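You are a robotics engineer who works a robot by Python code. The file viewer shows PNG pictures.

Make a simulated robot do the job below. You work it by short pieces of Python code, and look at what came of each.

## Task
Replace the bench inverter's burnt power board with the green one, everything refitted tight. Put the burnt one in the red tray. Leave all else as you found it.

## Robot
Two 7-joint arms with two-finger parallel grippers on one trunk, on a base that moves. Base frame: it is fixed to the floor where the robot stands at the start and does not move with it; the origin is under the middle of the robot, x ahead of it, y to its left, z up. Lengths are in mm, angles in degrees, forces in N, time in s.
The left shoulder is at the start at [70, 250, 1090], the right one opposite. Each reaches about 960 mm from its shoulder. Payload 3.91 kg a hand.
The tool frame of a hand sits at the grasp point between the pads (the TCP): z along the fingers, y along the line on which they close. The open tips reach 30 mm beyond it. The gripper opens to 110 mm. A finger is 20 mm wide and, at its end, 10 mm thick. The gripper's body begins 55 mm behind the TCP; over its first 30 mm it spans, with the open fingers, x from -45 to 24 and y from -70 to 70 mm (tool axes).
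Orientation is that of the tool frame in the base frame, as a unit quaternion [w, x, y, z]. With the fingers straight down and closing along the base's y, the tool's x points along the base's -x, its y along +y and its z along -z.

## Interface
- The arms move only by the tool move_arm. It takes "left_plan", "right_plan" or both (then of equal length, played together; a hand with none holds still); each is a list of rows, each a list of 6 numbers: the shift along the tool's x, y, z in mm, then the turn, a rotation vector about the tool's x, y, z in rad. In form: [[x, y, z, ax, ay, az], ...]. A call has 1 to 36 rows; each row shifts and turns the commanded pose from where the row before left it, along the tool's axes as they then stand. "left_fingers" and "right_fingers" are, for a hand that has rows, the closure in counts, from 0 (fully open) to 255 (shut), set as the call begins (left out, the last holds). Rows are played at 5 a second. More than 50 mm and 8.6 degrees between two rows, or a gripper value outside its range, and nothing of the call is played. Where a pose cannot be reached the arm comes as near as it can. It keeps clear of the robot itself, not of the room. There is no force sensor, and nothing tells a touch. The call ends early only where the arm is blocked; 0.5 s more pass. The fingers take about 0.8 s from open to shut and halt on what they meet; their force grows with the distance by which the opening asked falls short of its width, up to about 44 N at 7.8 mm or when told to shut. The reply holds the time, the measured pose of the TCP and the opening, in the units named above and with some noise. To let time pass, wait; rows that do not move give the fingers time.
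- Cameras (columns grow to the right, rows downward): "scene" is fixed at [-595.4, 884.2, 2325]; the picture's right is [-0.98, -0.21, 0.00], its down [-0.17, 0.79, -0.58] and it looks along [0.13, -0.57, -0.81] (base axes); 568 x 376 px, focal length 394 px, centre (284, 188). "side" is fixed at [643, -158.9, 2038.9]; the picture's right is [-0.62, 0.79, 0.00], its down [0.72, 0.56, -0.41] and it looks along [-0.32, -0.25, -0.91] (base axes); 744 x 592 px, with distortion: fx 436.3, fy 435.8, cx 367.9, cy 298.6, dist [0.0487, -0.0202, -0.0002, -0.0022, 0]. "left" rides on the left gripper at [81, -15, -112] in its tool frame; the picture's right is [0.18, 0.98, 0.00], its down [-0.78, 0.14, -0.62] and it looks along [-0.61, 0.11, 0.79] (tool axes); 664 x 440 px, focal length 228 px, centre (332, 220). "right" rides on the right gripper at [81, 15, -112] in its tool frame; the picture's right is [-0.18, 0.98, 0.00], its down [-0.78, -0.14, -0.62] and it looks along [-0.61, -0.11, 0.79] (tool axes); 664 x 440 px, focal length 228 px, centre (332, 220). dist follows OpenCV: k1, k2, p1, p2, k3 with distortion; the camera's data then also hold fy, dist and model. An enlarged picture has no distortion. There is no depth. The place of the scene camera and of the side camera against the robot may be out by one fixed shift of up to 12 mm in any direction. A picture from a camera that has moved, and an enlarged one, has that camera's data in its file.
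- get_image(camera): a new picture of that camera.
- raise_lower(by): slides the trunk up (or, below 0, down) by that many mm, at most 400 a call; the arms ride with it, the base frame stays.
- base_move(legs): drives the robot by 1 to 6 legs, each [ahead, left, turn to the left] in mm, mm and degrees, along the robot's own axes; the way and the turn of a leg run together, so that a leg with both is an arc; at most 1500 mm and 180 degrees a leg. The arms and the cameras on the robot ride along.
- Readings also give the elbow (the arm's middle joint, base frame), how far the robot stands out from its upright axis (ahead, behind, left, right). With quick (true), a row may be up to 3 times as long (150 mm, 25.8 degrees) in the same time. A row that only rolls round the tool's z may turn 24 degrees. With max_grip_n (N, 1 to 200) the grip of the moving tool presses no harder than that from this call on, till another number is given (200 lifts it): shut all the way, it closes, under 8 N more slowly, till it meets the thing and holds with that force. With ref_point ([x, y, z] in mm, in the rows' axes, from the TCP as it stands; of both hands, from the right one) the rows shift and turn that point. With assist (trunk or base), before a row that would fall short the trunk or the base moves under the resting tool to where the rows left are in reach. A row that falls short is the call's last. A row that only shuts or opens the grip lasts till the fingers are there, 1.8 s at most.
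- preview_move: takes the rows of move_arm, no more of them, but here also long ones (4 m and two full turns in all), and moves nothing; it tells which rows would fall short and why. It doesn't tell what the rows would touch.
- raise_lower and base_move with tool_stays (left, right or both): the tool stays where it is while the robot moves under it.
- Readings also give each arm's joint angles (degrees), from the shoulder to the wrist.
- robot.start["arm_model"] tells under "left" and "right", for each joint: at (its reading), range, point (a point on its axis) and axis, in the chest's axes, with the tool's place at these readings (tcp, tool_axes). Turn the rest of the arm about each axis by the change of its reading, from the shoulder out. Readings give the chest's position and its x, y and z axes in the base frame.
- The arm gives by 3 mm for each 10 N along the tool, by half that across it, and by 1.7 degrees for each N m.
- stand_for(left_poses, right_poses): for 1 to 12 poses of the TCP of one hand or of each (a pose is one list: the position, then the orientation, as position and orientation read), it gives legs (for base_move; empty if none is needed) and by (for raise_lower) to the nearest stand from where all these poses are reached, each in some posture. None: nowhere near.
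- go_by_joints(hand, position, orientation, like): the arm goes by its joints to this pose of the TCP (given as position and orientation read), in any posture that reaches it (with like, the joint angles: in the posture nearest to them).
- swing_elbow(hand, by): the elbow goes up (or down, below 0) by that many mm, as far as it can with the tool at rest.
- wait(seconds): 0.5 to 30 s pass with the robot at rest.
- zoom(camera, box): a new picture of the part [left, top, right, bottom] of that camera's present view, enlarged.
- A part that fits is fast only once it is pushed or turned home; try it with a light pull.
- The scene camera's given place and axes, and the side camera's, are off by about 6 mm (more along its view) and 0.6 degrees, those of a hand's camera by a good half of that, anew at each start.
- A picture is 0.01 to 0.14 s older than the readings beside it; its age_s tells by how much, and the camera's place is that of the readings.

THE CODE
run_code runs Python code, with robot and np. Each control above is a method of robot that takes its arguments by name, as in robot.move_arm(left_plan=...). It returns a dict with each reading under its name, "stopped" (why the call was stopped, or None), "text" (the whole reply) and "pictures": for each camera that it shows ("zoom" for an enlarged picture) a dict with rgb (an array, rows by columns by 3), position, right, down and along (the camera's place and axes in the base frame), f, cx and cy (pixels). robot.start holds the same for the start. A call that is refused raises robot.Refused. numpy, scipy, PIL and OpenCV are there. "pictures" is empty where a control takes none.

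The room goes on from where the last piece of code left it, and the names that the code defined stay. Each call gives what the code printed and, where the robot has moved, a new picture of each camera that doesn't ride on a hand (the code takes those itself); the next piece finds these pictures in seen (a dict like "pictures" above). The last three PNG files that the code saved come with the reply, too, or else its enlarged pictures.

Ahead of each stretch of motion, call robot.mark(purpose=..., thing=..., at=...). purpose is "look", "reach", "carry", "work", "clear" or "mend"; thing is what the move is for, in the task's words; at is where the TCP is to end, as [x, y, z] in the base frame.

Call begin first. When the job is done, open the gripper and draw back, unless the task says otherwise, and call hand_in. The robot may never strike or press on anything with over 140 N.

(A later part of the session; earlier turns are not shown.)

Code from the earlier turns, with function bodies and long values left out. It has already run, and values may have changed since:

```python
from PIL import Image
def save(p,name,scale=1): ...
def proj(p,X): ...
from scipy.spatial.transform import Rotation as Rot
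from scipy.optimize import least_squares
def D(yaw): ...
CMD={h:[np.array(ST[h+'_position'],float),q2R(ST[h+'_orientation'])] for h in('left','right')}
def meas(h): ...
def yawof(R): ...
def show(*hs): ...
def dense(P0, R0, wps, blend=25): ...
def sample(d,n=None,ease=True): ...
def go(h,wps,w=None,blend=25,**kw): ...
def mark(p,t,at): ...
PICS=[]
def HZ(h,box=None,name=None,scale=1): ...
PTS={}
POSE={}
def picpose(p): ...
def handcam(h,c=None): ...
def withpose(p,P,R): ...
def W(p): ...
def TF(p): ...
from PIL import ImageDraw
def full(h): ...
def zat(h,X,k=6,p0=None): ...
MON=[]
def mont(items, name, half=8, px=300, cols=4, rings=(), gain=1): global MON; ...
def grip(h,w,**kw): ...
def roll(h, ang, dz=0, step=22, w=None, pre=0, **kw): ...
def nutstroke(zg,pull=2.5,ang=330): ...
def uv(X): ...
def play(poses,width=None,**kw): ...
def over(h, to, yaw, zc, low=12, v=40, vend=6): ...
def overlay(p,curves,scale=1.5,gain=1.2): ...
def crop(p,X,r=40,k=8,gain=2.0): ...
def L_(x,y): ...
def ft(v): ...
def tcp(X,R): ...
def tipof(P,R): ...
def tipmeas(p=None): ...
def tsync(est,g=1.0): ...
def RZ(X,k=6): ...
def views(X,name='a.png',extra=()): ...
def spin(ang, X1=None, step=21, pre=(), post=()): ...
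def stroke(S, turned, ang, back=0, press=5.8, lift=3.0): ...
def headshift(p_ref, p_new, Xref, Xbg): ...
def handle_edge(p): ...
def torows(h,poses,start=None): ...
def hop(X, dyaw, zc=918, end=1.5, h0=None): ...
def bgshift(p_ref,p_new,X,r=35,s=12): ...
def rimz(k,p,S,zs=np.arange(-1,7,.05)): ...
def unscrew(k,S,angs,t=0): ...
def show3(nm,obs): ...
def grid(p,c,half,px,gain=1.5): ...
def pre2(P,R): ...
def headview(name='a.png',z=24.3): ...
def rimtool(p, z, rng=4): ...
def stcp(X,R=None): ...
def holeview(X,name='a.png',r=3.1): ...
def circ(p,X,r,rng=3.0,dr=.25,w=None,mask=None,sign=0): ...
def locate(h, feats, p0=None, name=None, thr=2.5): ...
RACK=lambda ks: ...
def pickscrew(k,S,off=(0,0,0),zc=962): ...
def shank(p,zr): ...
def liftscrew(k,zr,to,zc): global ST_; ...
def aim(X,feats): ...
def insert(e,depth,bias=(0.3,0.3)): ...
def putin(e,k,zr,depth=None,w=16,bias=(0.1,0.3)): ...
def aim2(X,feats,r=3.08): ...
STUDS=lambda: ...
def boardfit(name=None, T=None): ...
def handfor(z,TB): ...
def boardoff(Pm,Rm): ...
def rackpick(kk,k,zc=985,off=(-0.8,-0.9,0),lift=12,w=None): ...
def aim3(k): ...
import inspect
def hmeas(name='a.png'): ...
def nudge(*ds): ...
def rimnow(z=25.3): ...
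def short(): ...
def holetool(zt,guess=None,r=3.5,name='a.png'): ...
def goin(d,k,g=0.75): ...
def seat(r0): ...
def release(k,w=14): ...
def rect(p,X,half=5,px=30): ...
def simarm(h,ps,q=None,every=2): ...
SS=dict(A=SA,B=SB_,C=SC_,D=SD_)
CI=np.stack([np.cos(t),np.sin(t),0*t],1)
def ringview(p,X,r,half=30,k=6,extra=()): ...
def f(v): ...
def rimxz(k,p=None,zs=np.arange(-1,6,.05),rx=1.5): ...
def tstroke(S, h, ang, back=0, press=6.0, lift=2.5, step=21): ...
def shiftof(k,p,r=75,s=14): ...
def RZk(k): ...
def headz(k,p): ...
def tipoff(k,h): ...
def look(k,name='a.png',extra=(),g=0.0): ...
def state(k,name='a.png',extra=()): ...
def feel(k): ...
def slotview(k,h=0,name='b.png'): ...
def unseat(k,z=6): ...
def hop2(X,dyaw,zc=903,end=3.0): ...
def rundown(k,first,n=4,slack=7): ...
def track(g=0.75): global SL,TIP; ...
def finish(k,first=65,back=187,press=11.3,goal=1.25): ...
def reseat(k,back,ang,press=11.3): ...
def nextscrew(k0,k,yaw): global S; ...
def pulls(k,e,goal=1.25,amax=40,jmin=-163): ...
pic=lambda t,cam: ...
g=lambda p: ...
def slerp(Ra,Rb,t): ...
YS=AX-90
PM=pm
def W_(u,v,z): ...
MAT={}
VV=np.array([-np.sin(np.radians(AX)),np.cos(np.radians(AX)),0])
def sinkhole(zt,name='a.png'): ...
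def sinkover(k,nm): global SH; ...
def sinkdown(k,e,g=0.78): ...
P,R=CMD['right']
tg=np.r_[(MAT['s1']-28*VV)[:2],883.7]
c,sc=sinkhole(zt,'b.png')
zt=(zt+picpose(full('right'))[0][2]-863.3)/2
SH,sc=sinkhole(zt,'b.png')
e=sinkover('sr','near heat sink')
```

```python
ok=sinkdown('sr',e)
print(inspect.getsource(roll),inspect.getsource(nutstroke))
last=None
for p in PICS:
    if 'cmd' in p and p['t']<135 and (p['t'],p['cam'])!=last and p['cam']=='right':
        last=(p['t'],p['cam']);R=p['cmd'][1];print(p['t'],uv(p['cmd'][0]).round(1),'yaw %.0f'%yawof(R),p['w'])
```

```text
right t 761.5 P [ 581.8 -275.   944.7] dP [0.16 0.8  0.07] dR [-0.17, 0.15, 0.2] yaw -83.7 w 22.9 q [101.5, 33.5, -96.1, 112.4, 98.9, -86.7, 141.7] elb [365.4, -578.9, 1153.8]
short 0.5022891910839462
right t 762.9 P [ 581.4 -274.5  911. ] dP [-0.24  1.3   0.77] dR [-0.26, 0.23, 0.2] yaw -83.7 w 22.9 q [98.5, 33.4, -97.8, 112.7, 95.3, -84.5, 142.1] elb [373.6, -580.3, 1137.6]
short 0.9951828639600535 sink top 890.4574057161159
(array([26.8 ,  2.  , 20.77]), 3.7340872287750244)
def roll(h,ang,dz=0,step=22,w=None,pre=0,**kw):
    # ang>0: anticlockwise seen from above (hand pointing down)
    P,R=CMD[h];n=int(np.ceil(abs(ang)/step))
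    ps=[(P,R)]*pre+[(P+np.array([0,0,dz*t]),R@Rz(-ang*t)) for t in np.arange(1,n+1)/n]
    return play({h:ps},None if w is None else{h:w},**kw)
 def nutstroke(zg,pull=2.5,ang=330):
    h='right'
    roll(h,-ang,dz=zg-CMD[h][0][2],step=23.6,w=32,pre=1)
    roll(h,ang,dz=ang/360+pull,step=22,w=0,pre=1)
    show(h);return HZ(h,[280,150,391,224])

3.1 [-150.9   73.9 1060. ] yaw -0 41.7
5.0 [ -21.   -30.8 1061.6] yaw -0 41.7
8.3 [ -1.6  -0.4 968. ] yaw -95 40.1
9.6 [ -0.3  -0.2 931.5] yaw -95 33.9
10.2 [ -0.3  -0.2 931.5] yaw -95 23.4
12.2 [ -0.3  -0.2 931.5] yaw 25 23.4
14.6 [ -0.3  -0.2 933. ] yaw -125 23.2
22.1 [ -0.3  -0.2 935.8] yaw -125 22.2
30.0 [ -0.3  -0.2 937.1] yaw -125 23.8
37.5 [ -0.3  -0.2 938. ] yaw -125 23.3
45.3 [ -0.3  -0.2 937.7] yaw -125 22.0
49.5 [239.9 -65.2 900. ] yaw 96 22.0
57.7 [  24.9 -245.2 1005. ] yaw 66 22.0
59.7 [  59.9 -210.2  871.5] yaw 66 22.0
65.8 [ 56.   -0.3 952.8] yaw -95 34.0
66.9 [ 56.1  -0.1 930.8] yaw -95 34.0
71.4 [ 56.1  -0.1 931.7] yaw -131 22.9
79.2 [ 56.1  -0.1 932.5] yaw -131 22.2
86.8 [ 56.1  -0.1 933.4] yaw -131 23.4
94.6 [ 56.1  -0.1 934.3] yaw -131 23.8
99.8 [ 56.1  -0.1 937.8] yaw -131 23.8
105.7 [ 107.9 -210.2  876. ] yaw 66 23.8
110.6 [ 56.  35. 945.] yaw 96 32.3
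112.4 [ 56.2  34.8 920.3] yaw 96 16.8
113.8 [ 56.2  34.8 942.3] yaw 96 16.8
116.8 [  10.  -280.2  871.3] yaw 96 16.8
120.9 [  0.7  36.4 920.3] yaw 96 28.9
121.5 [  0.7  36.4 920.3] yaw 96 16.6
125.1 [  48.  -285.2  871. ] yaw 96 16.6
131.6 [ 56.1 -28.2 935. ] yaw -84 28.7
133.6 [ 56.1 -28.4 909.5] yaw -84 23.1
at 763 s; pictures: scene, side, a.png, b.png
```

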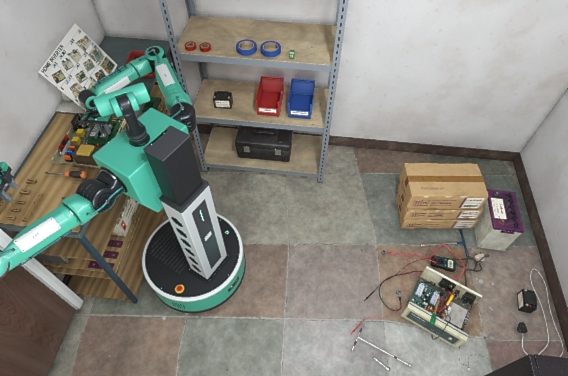

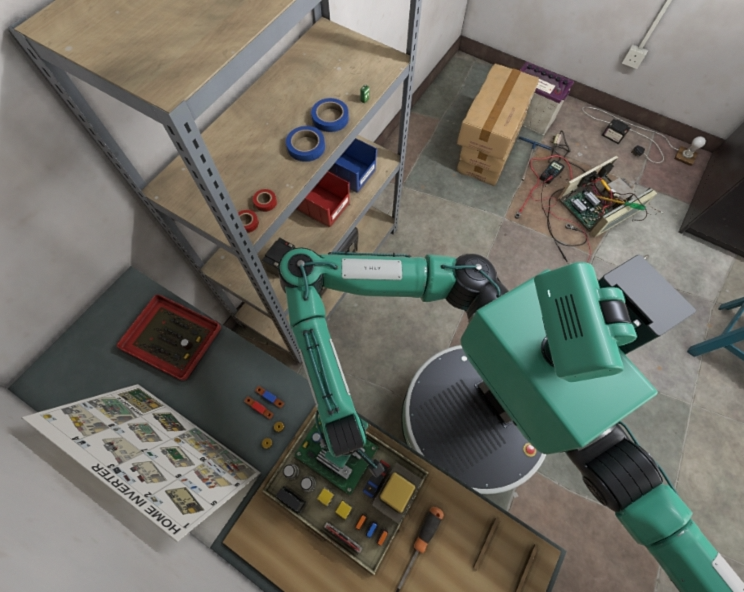

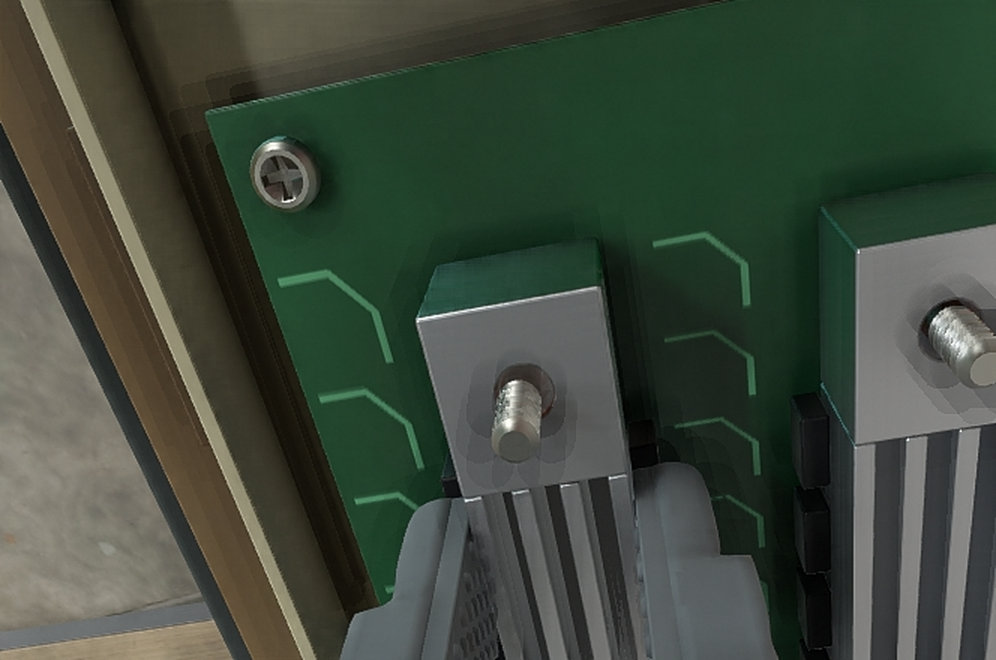

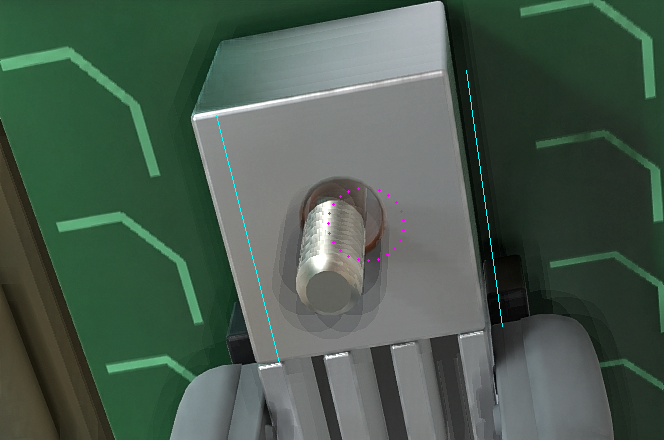

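```python
def atz(X,z):
    c=W(PM)['position'];return c+(X-c)*(z-c[2])/(X[2]-c[2])
STR={n:(atz(MAT[a],846.3),atz(MAT[b],846.3)) for n,a,b in(('red','r0','r1'),('blue','b0','b1'))}
for n,(a,b) in STR.items(): print(n,uv((a+b)/2),np.linalg.norm(a-b),np.degrees(np.arctan2(*(b-a)[[1,0]])))
def straphole(zt,name='a.png'):
    p=HZ('right',[230,95,410,214]);q=TF(p);c,sc=circ(p,[35,0,zt],3.9,rng=3,w=q,sign=1,dr=.35)
    im=Image.fromarray(np.clip(p['rgb']*1.2,0,255).astype(np.uint8)).resize((996,660),Image.BICUBIC);dr=ImageDraw.Draw(im)
    for x,y in proj(q,c+CI*3.9)*1.5: dr.ellipse([x-1,y-1,x+1,y+1],fill=(255,0,255))
    for sy in(-7.8,7.8): dr.line([tuple(x) for x in 1.5*proj(q,np.array([c+[9,sy,0],c+[-16,sy,0]]))],fill=(0,255,255))
    im.save(name);return c,sc
P,R=CMD['right'];mark('clear','near heat sink',P+[0,0,45]);play({'right':[(P,R)]*2},{'right':35})
HZ('right',[200,60,432,214],'c.png',1)
def tostrap(n,w=None):
    a,b=STR[n];tg=np.r_[((a+b)/2)[:2],871.8];mark('reach',n+' strap',tg);P=CMD['right'][0]
    ps=sample(dense(*CMD['right'],[(P+[0,0,25],None,15)]+over('right',tg,YS,972,low=12,v=42,vend=7),12))
    if w: play({'right':ps[:3]});play({'right':ps[3:]},{'right':w})
    else: play({'right':ps})
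    show('right');zt=picpose(full('right'))[0][2]-846.3;c,sc=straphole(zt,'b.png');print(c,sc);return c,sc
c,sc=tostrap('blue',29);save(full('right'),'a.png',1.5)
```

```text
red [  46.7  -287.98  846.3 ] 70.47351337415688 -84.19961024639358
blue [   8.73 -281.55  846.3 ] 70.3199869535469 -84.01843308197743
right t 767.3 P [ 617.9 -525.6  874. ] dP [1.29 0.8  2.2 ] dR [0.01, -0.16, 0.11] yaw -83.8 w 29.2 q [94.8, 51.4, -100.4, 93.6, 92.5, -82.9, 105.3] elb [263.1, -642.3, 1106.5]
[35.05  1.   27.05] 8.858598709106445
at 767 s; pictures: scene, side, c.png, b.png, a.png
```

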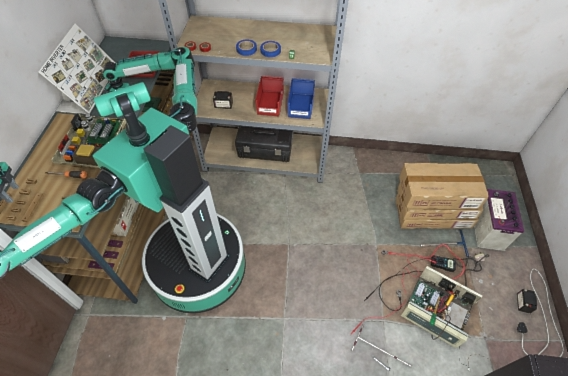

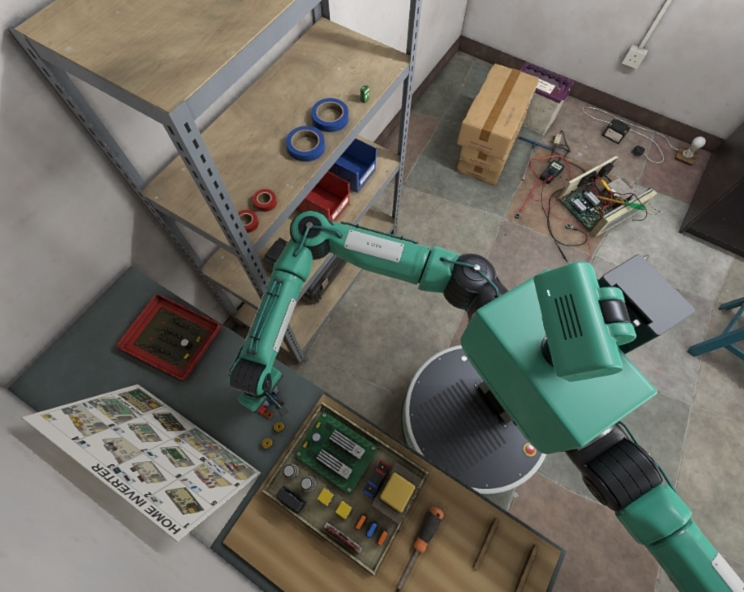

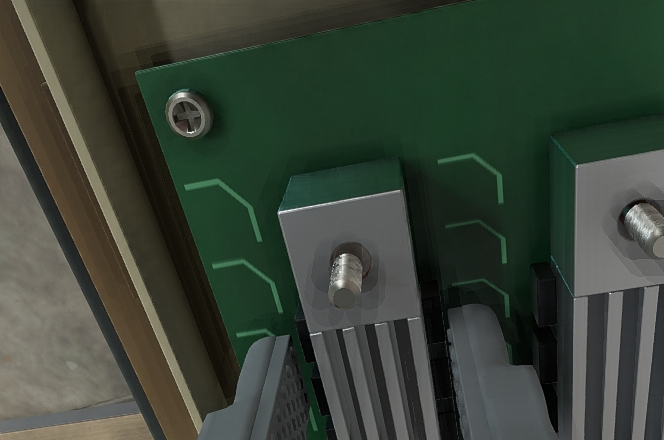

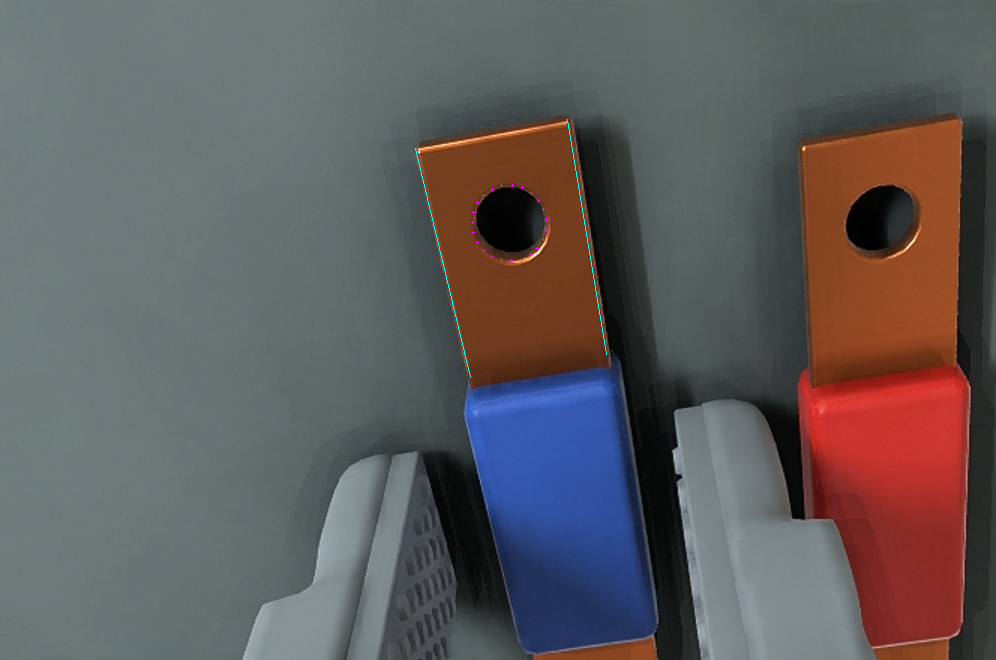

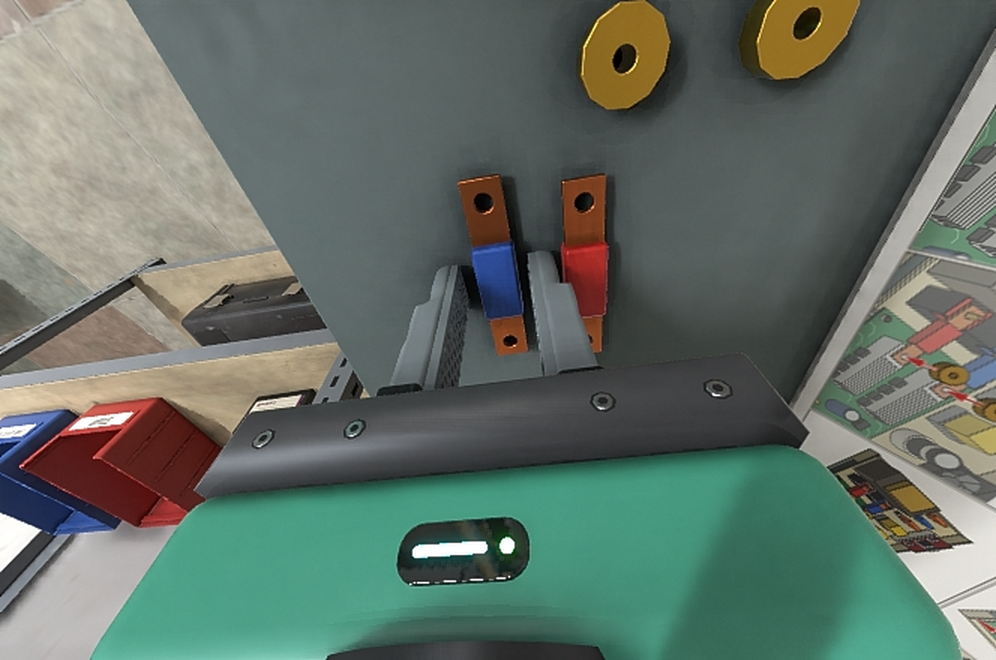

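```python
def strapholes(zt,name='b.png'):
    p0=HZ('right',[265,100,376,174]);p1=HZ('right',[285,185,396,259])
    c0,s0=circ(p0,[35,0,zt],3.6,rng=3,w=TF(p0),sign=0,dr=.3);c1,s1=circ(p1,[-35,0,zt],3.6,rng=3,w=TF(p1),sign=0,dr=.3)
    ims=[]
    for p,c in((p0,c0),(p1,c1)):
        im=Image.fromarray(np.clip(p['rgb']*1.3,0,255).astype(np.uint8));dr=ImageDraw.Draw(im)
        for x,y in proj(TF(p),c+CI*3.6): dr.ellipse([x-1,y-1,x+1,y+1],fill=(255,0,255))
        for sy in(-7.8,7.8): dr.line([tuple(x) for x in proj(TF(p),np.array([c+[9,sy,0],c+[-9,sy,0]]))],fill=(0,255,255))
        ims.append(np.array(im))
    Image.fromarray(np.hstack(ims)).save(name);print('holes',c0,round(s0,1),c1,round(s1,1),'dist',np.linalg.norm(c0-c1));return c0,c1
P,R=CMD['right'];play({'right':[(P+R@[0,.7,1.0],R)]*2},{'right':0});show('right')
zt=picpose(full('right'))[0][2]-846.3;h0,h1=strapholes(zt)
```

```text
right t 767.9 P [ 616.9 -527.   872.7] dP [-0.41 -0.67  1.9 ] dR [-0.08, -0.09, 0.11] yaw -83.8 w 17.0 q [94.8, 51.2, -100.4, 93.3, 92.5, -83.0, 105.2] elb [264.2, -642.3, 1107.1]
holes [35.25  0.35 26.33] 9.6 [-35.1   -0.15  26.33] 9.6 dist 70.3517768076969
at 768 s; pictures: scene, side, b.png
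```

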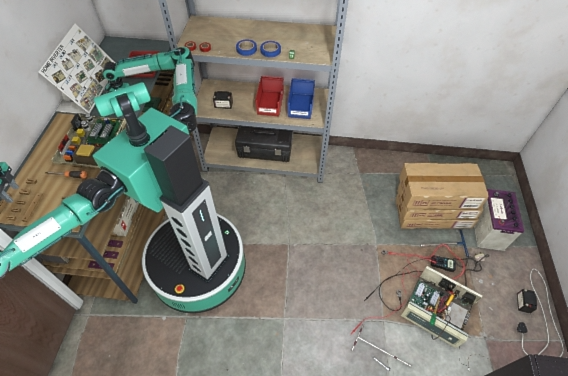

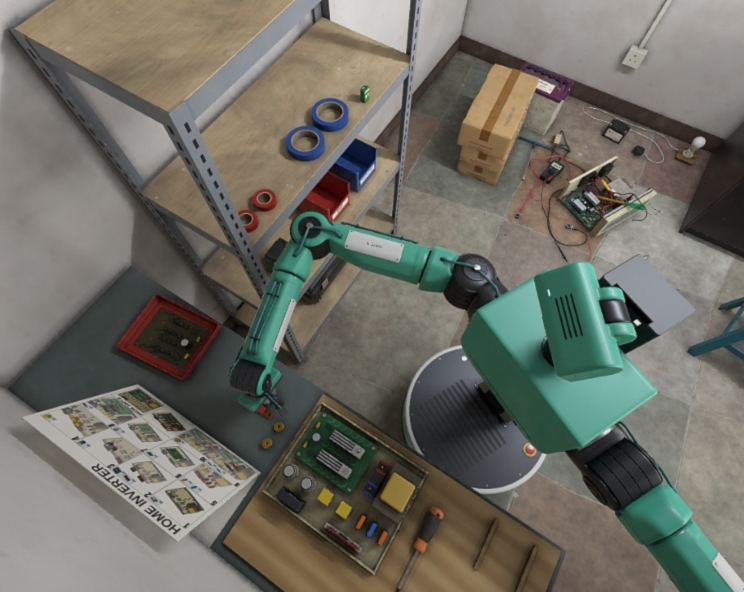

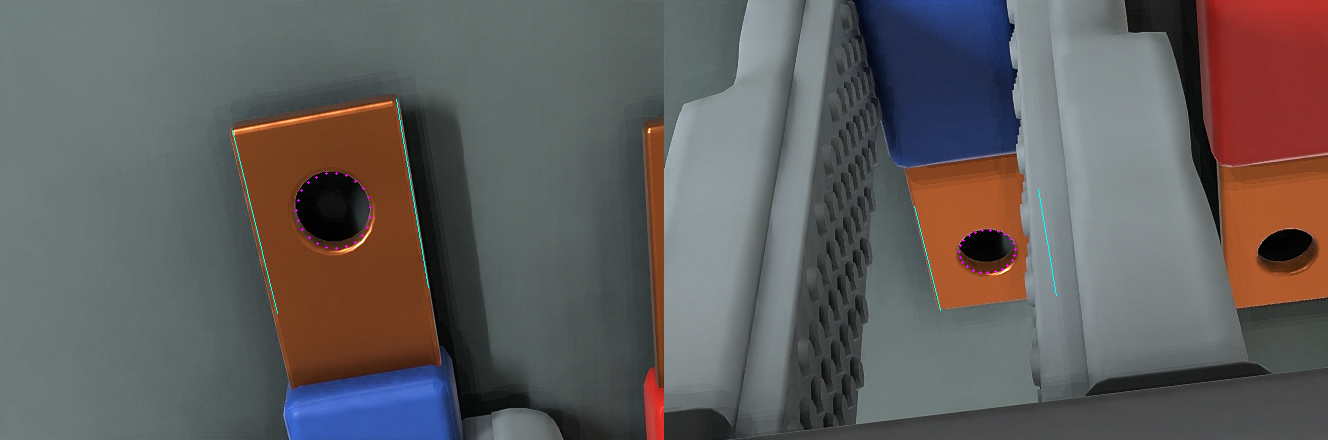

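```python
def strapover(n,ks,kp):
    global h0,h1
    st,pn=PTS[ks],PTS[kp];ang=lambda v:np.degrees(np.arctan2(v[1],v[0]))
    yaw=YS+(ang(pn-st)-ang(D(YS)@(h0-h1)));R=D(yaw);mid=np.r_[((st+pn)/2)[:2],st[2]+4+3.2];tg=mid-R@((h0+h1)/2);print('yaw',yaw)
    P=CMD['right'][0];mark('carry',n+' strap',tg-[0,0,18.6])
    go('right',[(P+[0,0,25],None,15)]+over('right',tg,yaw,978,low=6,v=42,vend=5),blend=12);show('right')
    h0,h1=strapholes(h0[2])
    os_,op=('sr','pr') if ks=='sb' else ('sb','pb')
    Pm,Rm=locate('right',[(os_,PTS[os_],1.95,0),(op,PTS[op],1.2,0),('B',SS['B'],2.65,1),('D',SS['D'],2.65,1)],name='c.png')
    e0=Pm+Rm@(h0+[0,0,4])-pn;e1=Pm+Rm@(h1+[0,0,4])-st;print('pin',e0,'stud',e1)
    p=HZ('right',[200,90,452,257]);POSE[('right',p['t'])]=(Pm,Rm)
    overlay(p,[([X,X-[0,0,12]],(255,0,255)) for X in(st,pn)],1.5).save('a.png');return e0,e1
e0,e1=strapover('blue','sb','pb')
```

```text
yaw -83.40216671200413
right t 771.6 P [ 630.9 -204.7  939.7] dP [1.19 1.92 0.07] dR [-0.01, 0.16, 0.21] yaw -83.2 w 17.0 q [99.9, 21.3, -95.5, 102.7, 98.4, -86.1, 143.7] elb [426.8, -519.2, 1154.3]
holes [35.2   0.25 26.33] 9.6 [-35.1   -0.05  26.33] 7.1 dist 70.30064011088376
loc ['sr', 'pr', 'B', 'D'] [ 0.96 -1.47 -1.11] [0.14, 1.11, 0.09] res [11.3, 9.8, 0.6, 0.7, -3.1, -9.2, -1.0, -1.1]
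pin [0.49 0.13 4.7 ] stud [1.04 0.06 2.22]
at 772 s; pictures: scene, side, b.png, c.png, a.png
```

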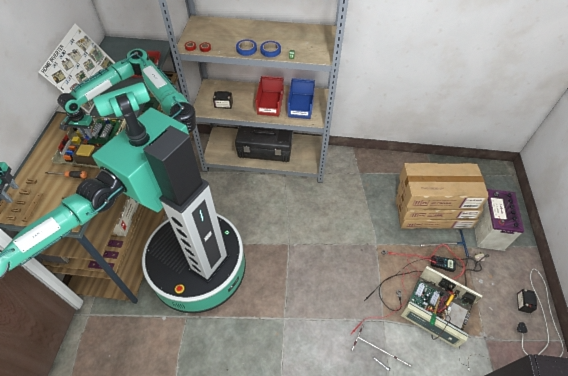

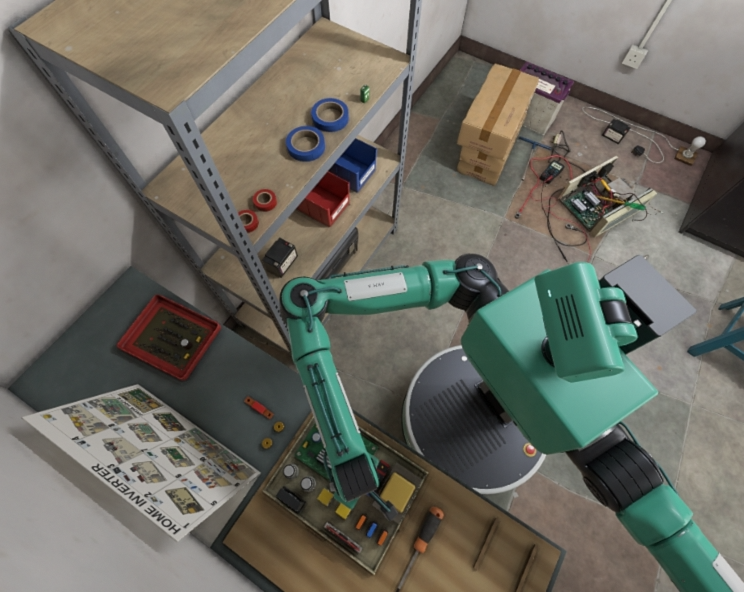

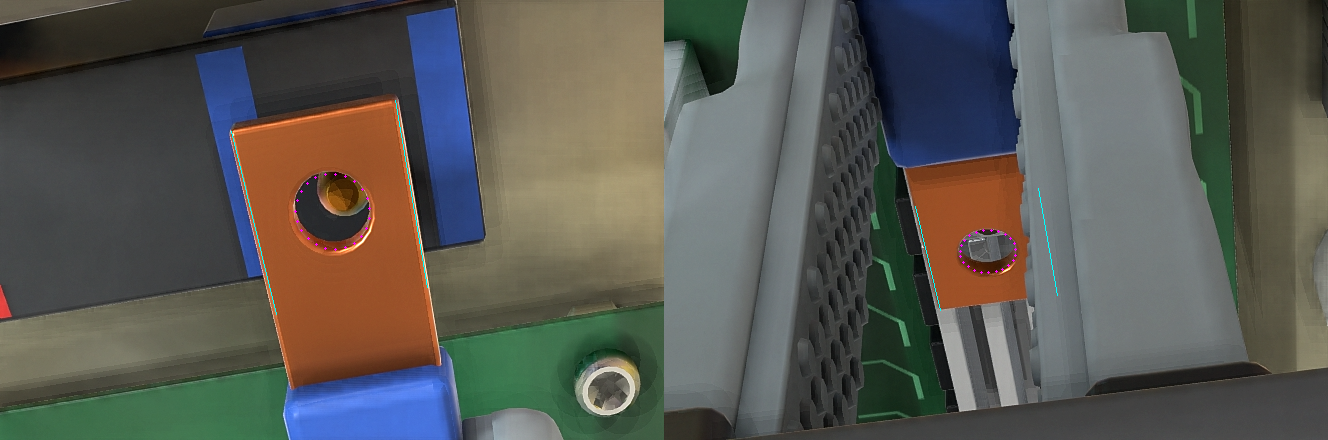

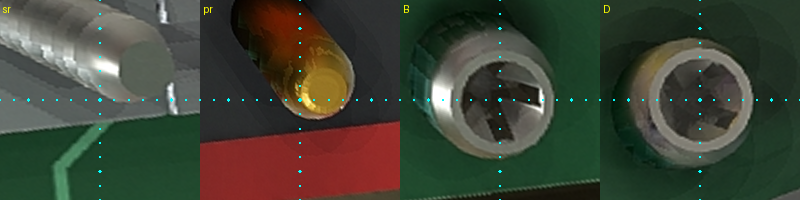

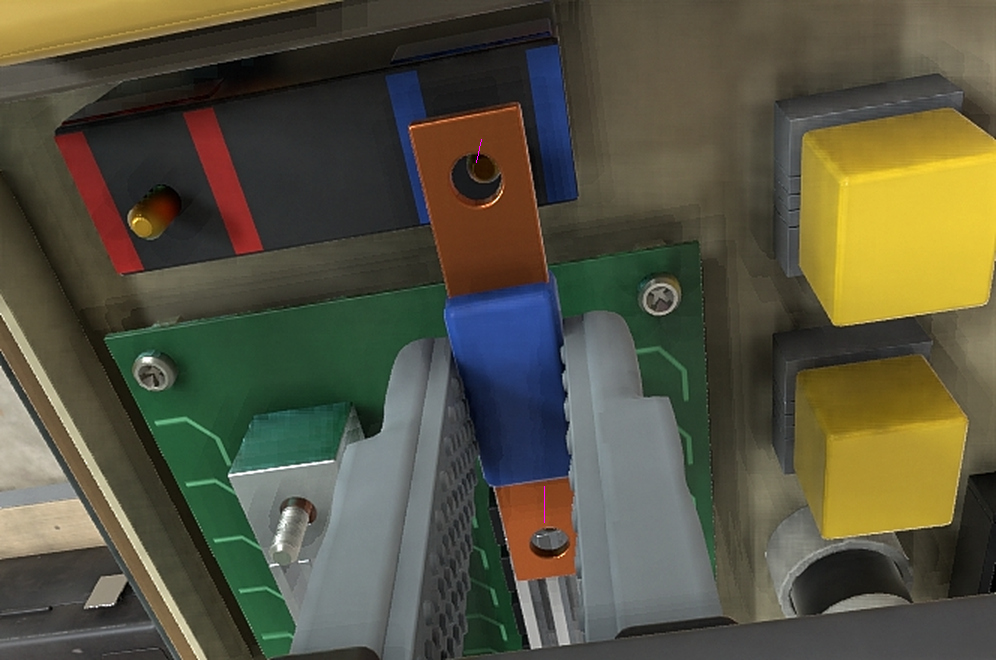

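```python
p0=full('right');POSE.pop(('right',p0['t']),None);print(picpose(p0)[0],meas('right')[0],CMD['right'][0])
F=[('sr',PTS['sr']),('pr',PTS['pr']),('pb',PTS['pb']),('B',SS['B']),('D',SS['D'])]
its=[(zat('right',X,6,p0),k,X,8) for k,X in F];mont(its,'a.png',px=300,cols=5)
```

```text
[ 630.15 -205.13  939.95] [ 630.9 -204.7  939.7] [ 629.71 -206.62  939.63]
at 772 s; pictures: a.png
```

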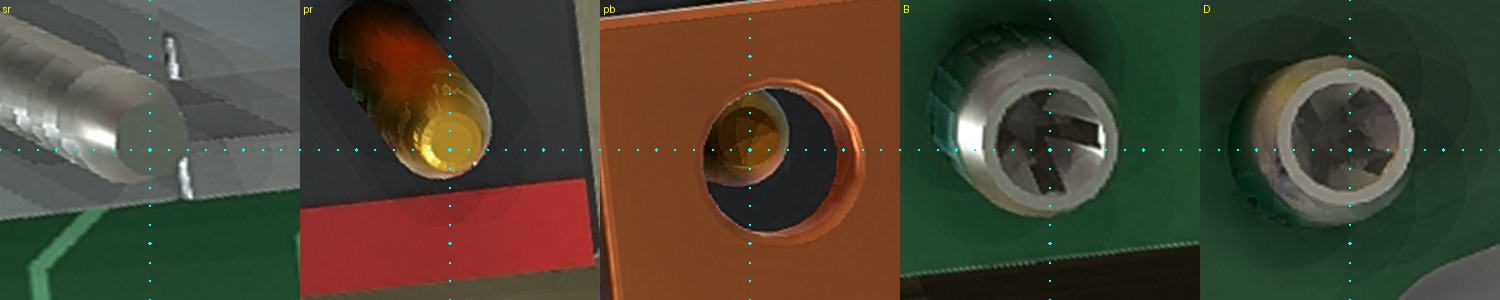

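```python
def manloc(picks):
    obs=[]
    for i,(x,y) in picks.items():
        p,k,c,s,cx,cy,w=MON[i];X=c+np.array([(cy-y)/s,(cx-x)/s,0]);obs.append((p,c,proj(w,X)))
    P0,R0=picpose(obs[0][0]);a,B=handcam('right')
    def f(v):
        R=Rot.from_rotvec(v[3:]).as_matrix()@R0
        return np.concatenate([(proj(withpose(p,P0+v[:3]+R@a,R@B),X)-u)/.8 for p,X,u in obs]+[v[:3]/1.0,v[3:]/.0015])
    s=least_squares(f,np.zeros(6));print(s.x[:3],np.degrees(s.x[3:]),(s.fun[:-6]*.8).round(1))
    return P0+s.x[:3],Rot.from_rotvec(s.x[3:]).as_matrix()@R0
Pm,Rm=manloc({0:(153,138),1:(452,143),2:(749,134),3:(1051,143),4:(1347,134)})
e0=Pm+Rm@(h0+[0,0,4])-PTS['pb'];e1=Pm+Rm@(h1+[0,0,4])-PTS['sb'];print(e0,e1)
def strapdown(e0,e1,g=.8):
    e=e1*.7+e0*.3;e[2]=e1[2];c=np.array([-e[0]*g,-e[1]*g,0])
    nudge(c*.8+[0,0,-(e[2]-1.5)],c+[0,0,-(e[2]-.5)],c+[0,0,-e[2]-2],c+[0,0,-e[2]-4.5],c+[0,0,-e[2]-7]);s=short();print('short',s)
    a,b=strapholes(h0[2])
    if s>2.0: return False
    dz=-(15.6-7)-0.5;nudge(*[[0,0,dz*t] for t in(.4,.75,1)]);s=short();print('short',s,'blade top',picpose(full('right'))[0][2]-h0[2])
    HZ('right',[200,90,452,257],'a.png',1.5);return True
assert np.hypot(*e1[:2])<2.5
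ok=strapdown(e0,e1)
```

```text
[-0.86 -0.23 -0.64] [-0.1  -0.07 -0.02] [-0.2  0.7  0.6 -1.  -0.9 -0.1  0.5  0.1  0.1  0.6]
[-0.64  1.25  4.94] [-0.23  1.16  2.91]
right t 773.0 P [ 630.6 -207.4  929.3] dP [ 0.61  0.17 -0.42] dR [-0.09, 0.08, 0.21] yaw -83.2 w 17.0 q [99.4, 21.4, -96.6, 102.8, 97.7, -85.0, 143.6] elb [428.1, -516.6, 1150.5]
short -0.26984407954353173
holes [35.2   0.25 26.33] 9.2 [-35.7   -0.7   26.33] 8.3 dist 70.90636431238032
right t 774.1 P [ 630.2 -208.1  921.2] dP [ 0.21 -0.53  0.58] dR [-0.01, 0.16, 0.21] yaw -83.2 w 17.0 q [98.7, 21.4, -97.1, 103.0, 96.9, -84.4, 143.8] elb [426.4, -519.6, 1145.9]
short 1.0404334722909425 blade top 895.3316106826692
at 774 s; pictures: scene, side, b.png, a.png
```

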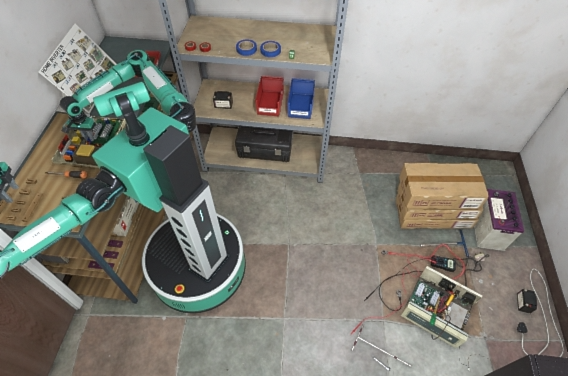

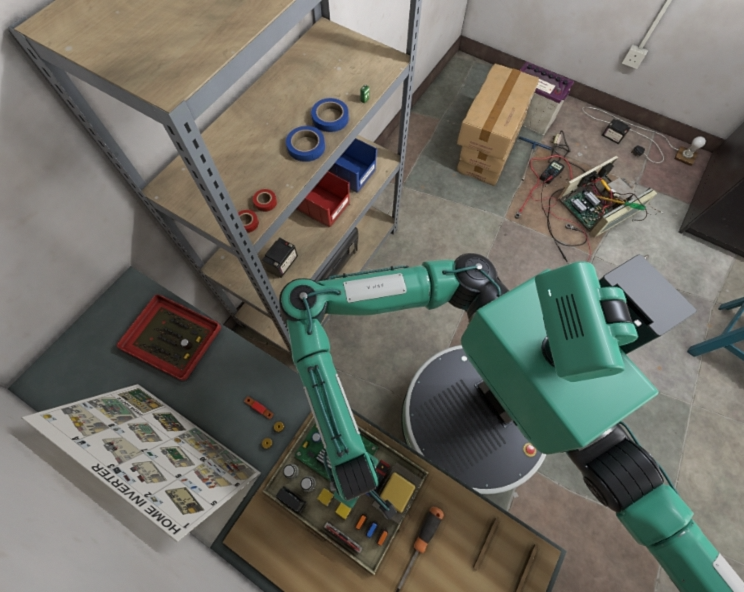

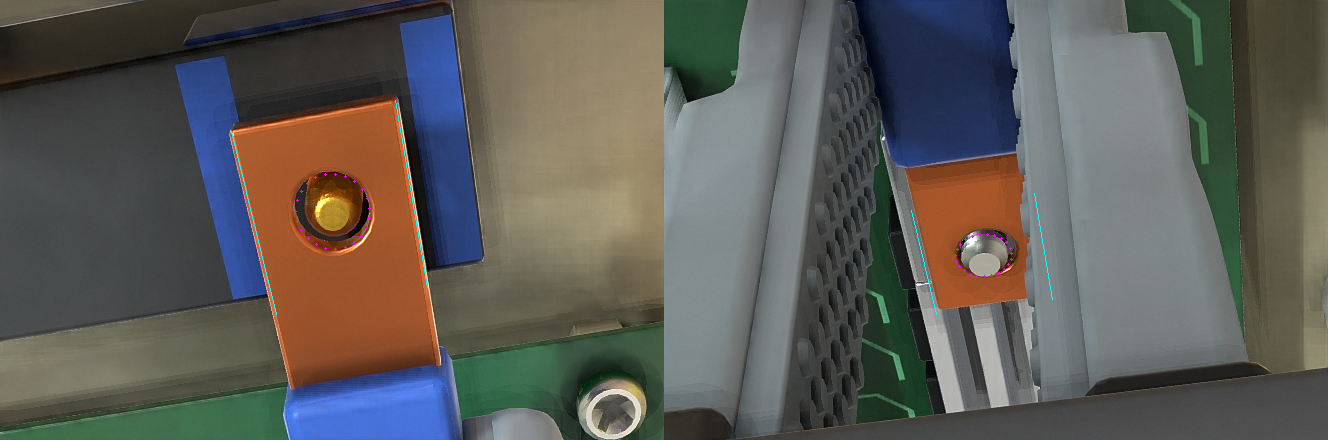

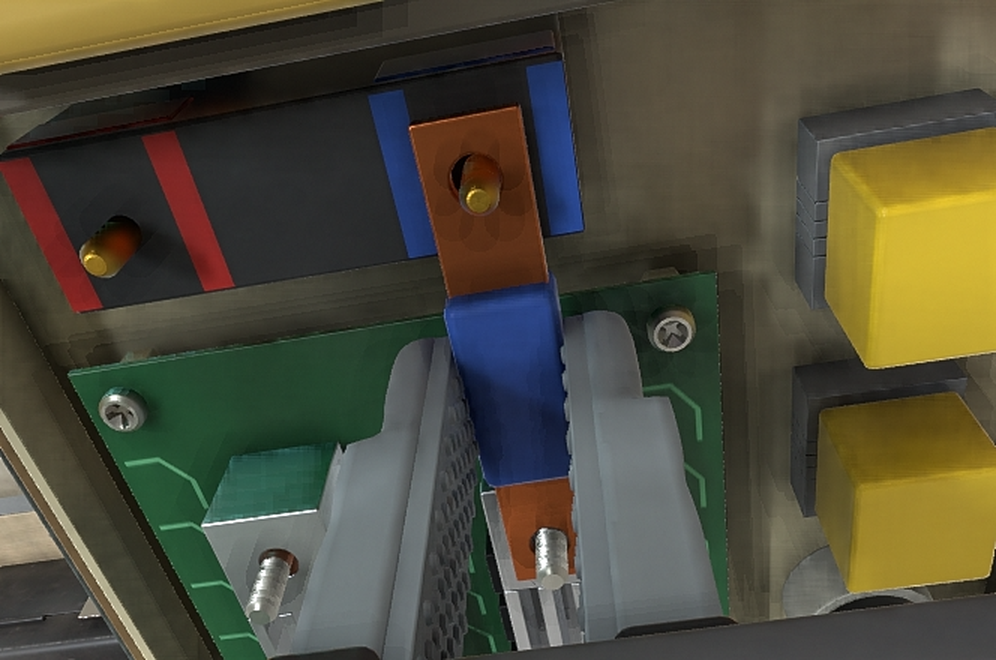

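```python
P,R=CMD['right'];mark('clear','blue strap',P+[0,0,45]);play({'right':[(P+[0,0,-.4],R)]*2},{'right':29})
HZ('right',[200,90,452,257],'c.png',1)
c,sc=tostrap('red')
assert sc>5 and abs(c[1])<2.5 and abs(c[0]-35)<2.5
P,R=CMD['right'];play({'right':[(P+R@[0,(c[1]-.2)*.7,np.clip(c[2]-26.2,-.5,1.5)],R)]*2},{'right':0});show('right')
zt=picpose(full('right'))[0][2]-846.3;h0,h1=strapholes(zt)
zt=-112+(zt+112)*70.3/np.linalg.norm(h0-h1);h0,h1=strapholes(zt)
assert abs(zt-26)<2
def strapover(n,ks,kp):
    global h0,h1
    st,pn=PTS[ks],PTS[kp];ang=lambda v:np.degrees(np.arctan2(v[1],v[0]))
    yaw=YS+(ang(pn-st)-ang(D(YS)@(h0-h1)))-.2;R=D(yaw);mid=np.r_[((st+pn)/2)[:2],st[2]+4+3.2];tg=mid-R@((h0+h1)/2)+[.3,-1.0,0];print('yaw',yaw)
    P=CMD['right'][0];mark('carry',n+' strap',tg-[0,0,18.6])
    go('right',[(P+[0,0,25],None,15)]+over('right',tg,yaw,978,low=6,v=42,vend=5),blend=12);show('right')
    h0,h1=strapholes(h0[2])
    p0=full('right');F=[('sb',PTS['sb']),('pr',PTS['pr']),('pb',PTS['pb']),('B',SS['B']),('D',SS['D'])]
    mont([(zat('right',X,6,p0),k,X,8) for k,X in F],'a.png',px=300,cols=5)
strapover('red','sr','pr')
```

```text
right t 778.4 P [ 656.6 -528.5  871.5] dP [ 1.56  0.25 -0.3 ] dR [0.08, 0.09, 0.2] yaw -83.7 w 28.3 q [93.8, 46.2, -99.5, 85.6, 93.1, -83.4, 102.5] elb [298.6, -627.5, 1104.8]
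[35.25  1.25 25.96] 8.419222831726074
right t 779.2 P [ 656.4 -528.4  871.2] dP [ 0.63  0.27 -0.84] dR [0.08, 0.09, 0.2] yaw -83.7 w 16.8 q [93.8, 46.0, -99.4, 85.3, 93.1, -83.5, 102.4] elb [300.3, -627.1, 1104.1]
holes [35.45  0.3  25.62] 9.8 [-34.8   -0.05  25.62] 9.4 dist 70.25087188071049
holes [35.4   0.25 25.71] 9.6 [-34.9   -0.05  25.71] 9.8 dist 70.30064011088376
yaw -83.76261028933015
right t 782.9 P [ 573.5 -212.8  938.7] dP [-0.75  0.95 -0.3 ] dR [-0.01, 0.16, 0.09] yaw -83.7 w 16.8 q [101.3, 26.0, -96.5, 113.4, 98.7, -84.7, 149.9] elb [403.1, -542.3, 1159.5]
holes [35.55  0.35 25.71] 8.6 [-34.8    0.1   25.71] 7.3 dist 70.35044420613134
at 783 s; pictures: scene, side, c.png, b.png, a.png
```

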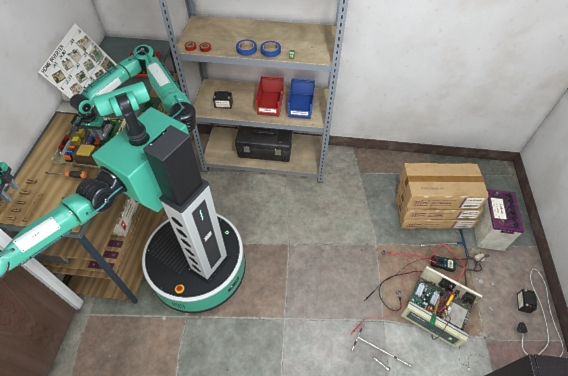

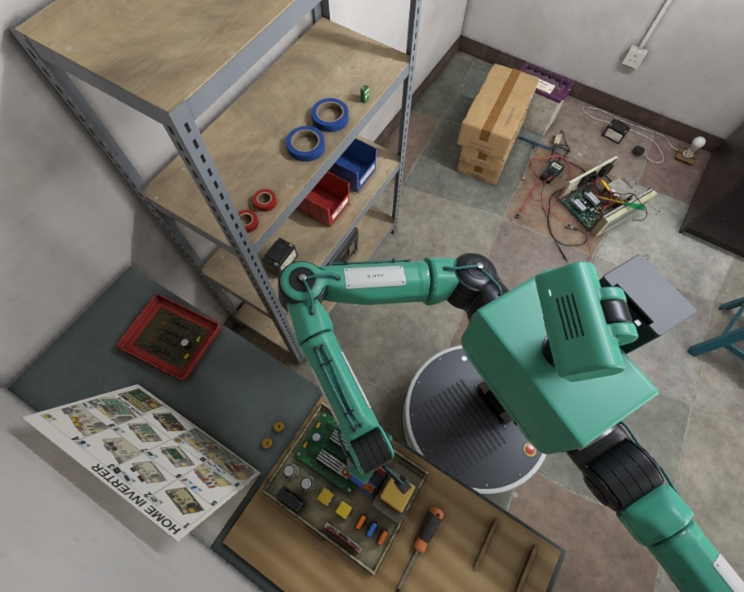

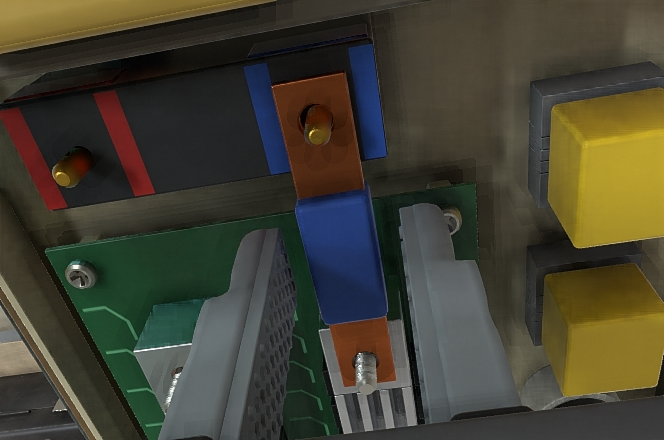

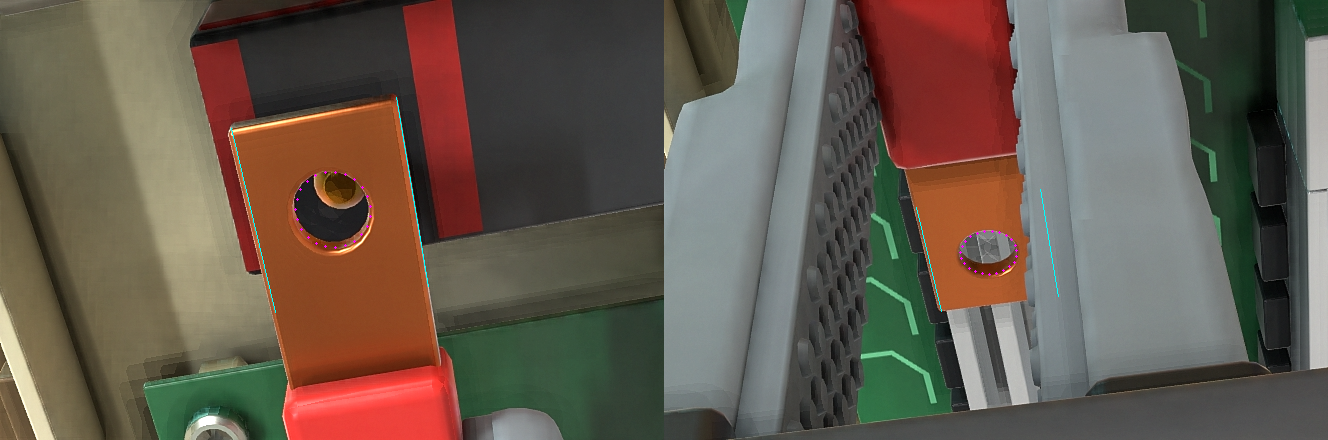

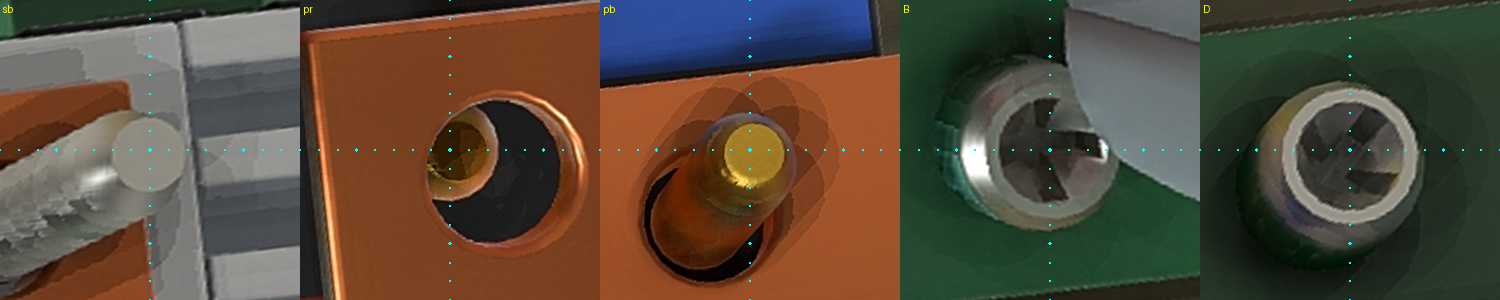

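```python
Pm,Rm=manloc({0:(147,155),1:(457,151),2:(754,153),3:(1052,151),4:(1350,155)})
e0=Pm+Rm@(h0+[0,0,4])-PTS['pr'];e1=Pm+Rm@(h1+[0,0,4])-PTS['sr'];print(e0,e1)
assert np.hypot(*e1[:2])<2.5
ok=strapdown(e0,e1)
```

```text
[0.01 0.42 0.4 ] [-0.08 -0.05 -0.05] [ 0.4  0.6 -0.  -1.1 -0.4  0.1  0.5  0.2 -0.2  0.3]
[-0.29  0.63  5.43] [-0.46  0.51  3.35]
right t 784.3 P [ 574.2 -213.4  928.7] dP [-0.37  0.79  0.06] dR [0.08, 0.09, 0.09] yaw -83.7 w 16.8 q [100.4, 26.1, -97.1, 113.4, 97.6, -84.0, 149.9] elb [405.0, -543.0, 1155.0]
short 0.3986176636591381
holes [35.55  0.35 25.71] 8.5 [-35.15  -0.6   25.71] 8.6 dist 70.70638231447003
right t 785.1 P [ 576.4 -213.5  920.3] dP [1.83 0.69 0.76] dR [0.08, 0.09, 0.09] yaw -83.7 w 16.8 q [99.7, 26.1, -97.6, 113.4, 96.7, -83.5, 149.9] elb [404.4, -543.8, 1154.2]
short 0.9453392031821295 blade top 894.7768418348942
at 785 s; pictures: scene, side, b.png, a.png
```

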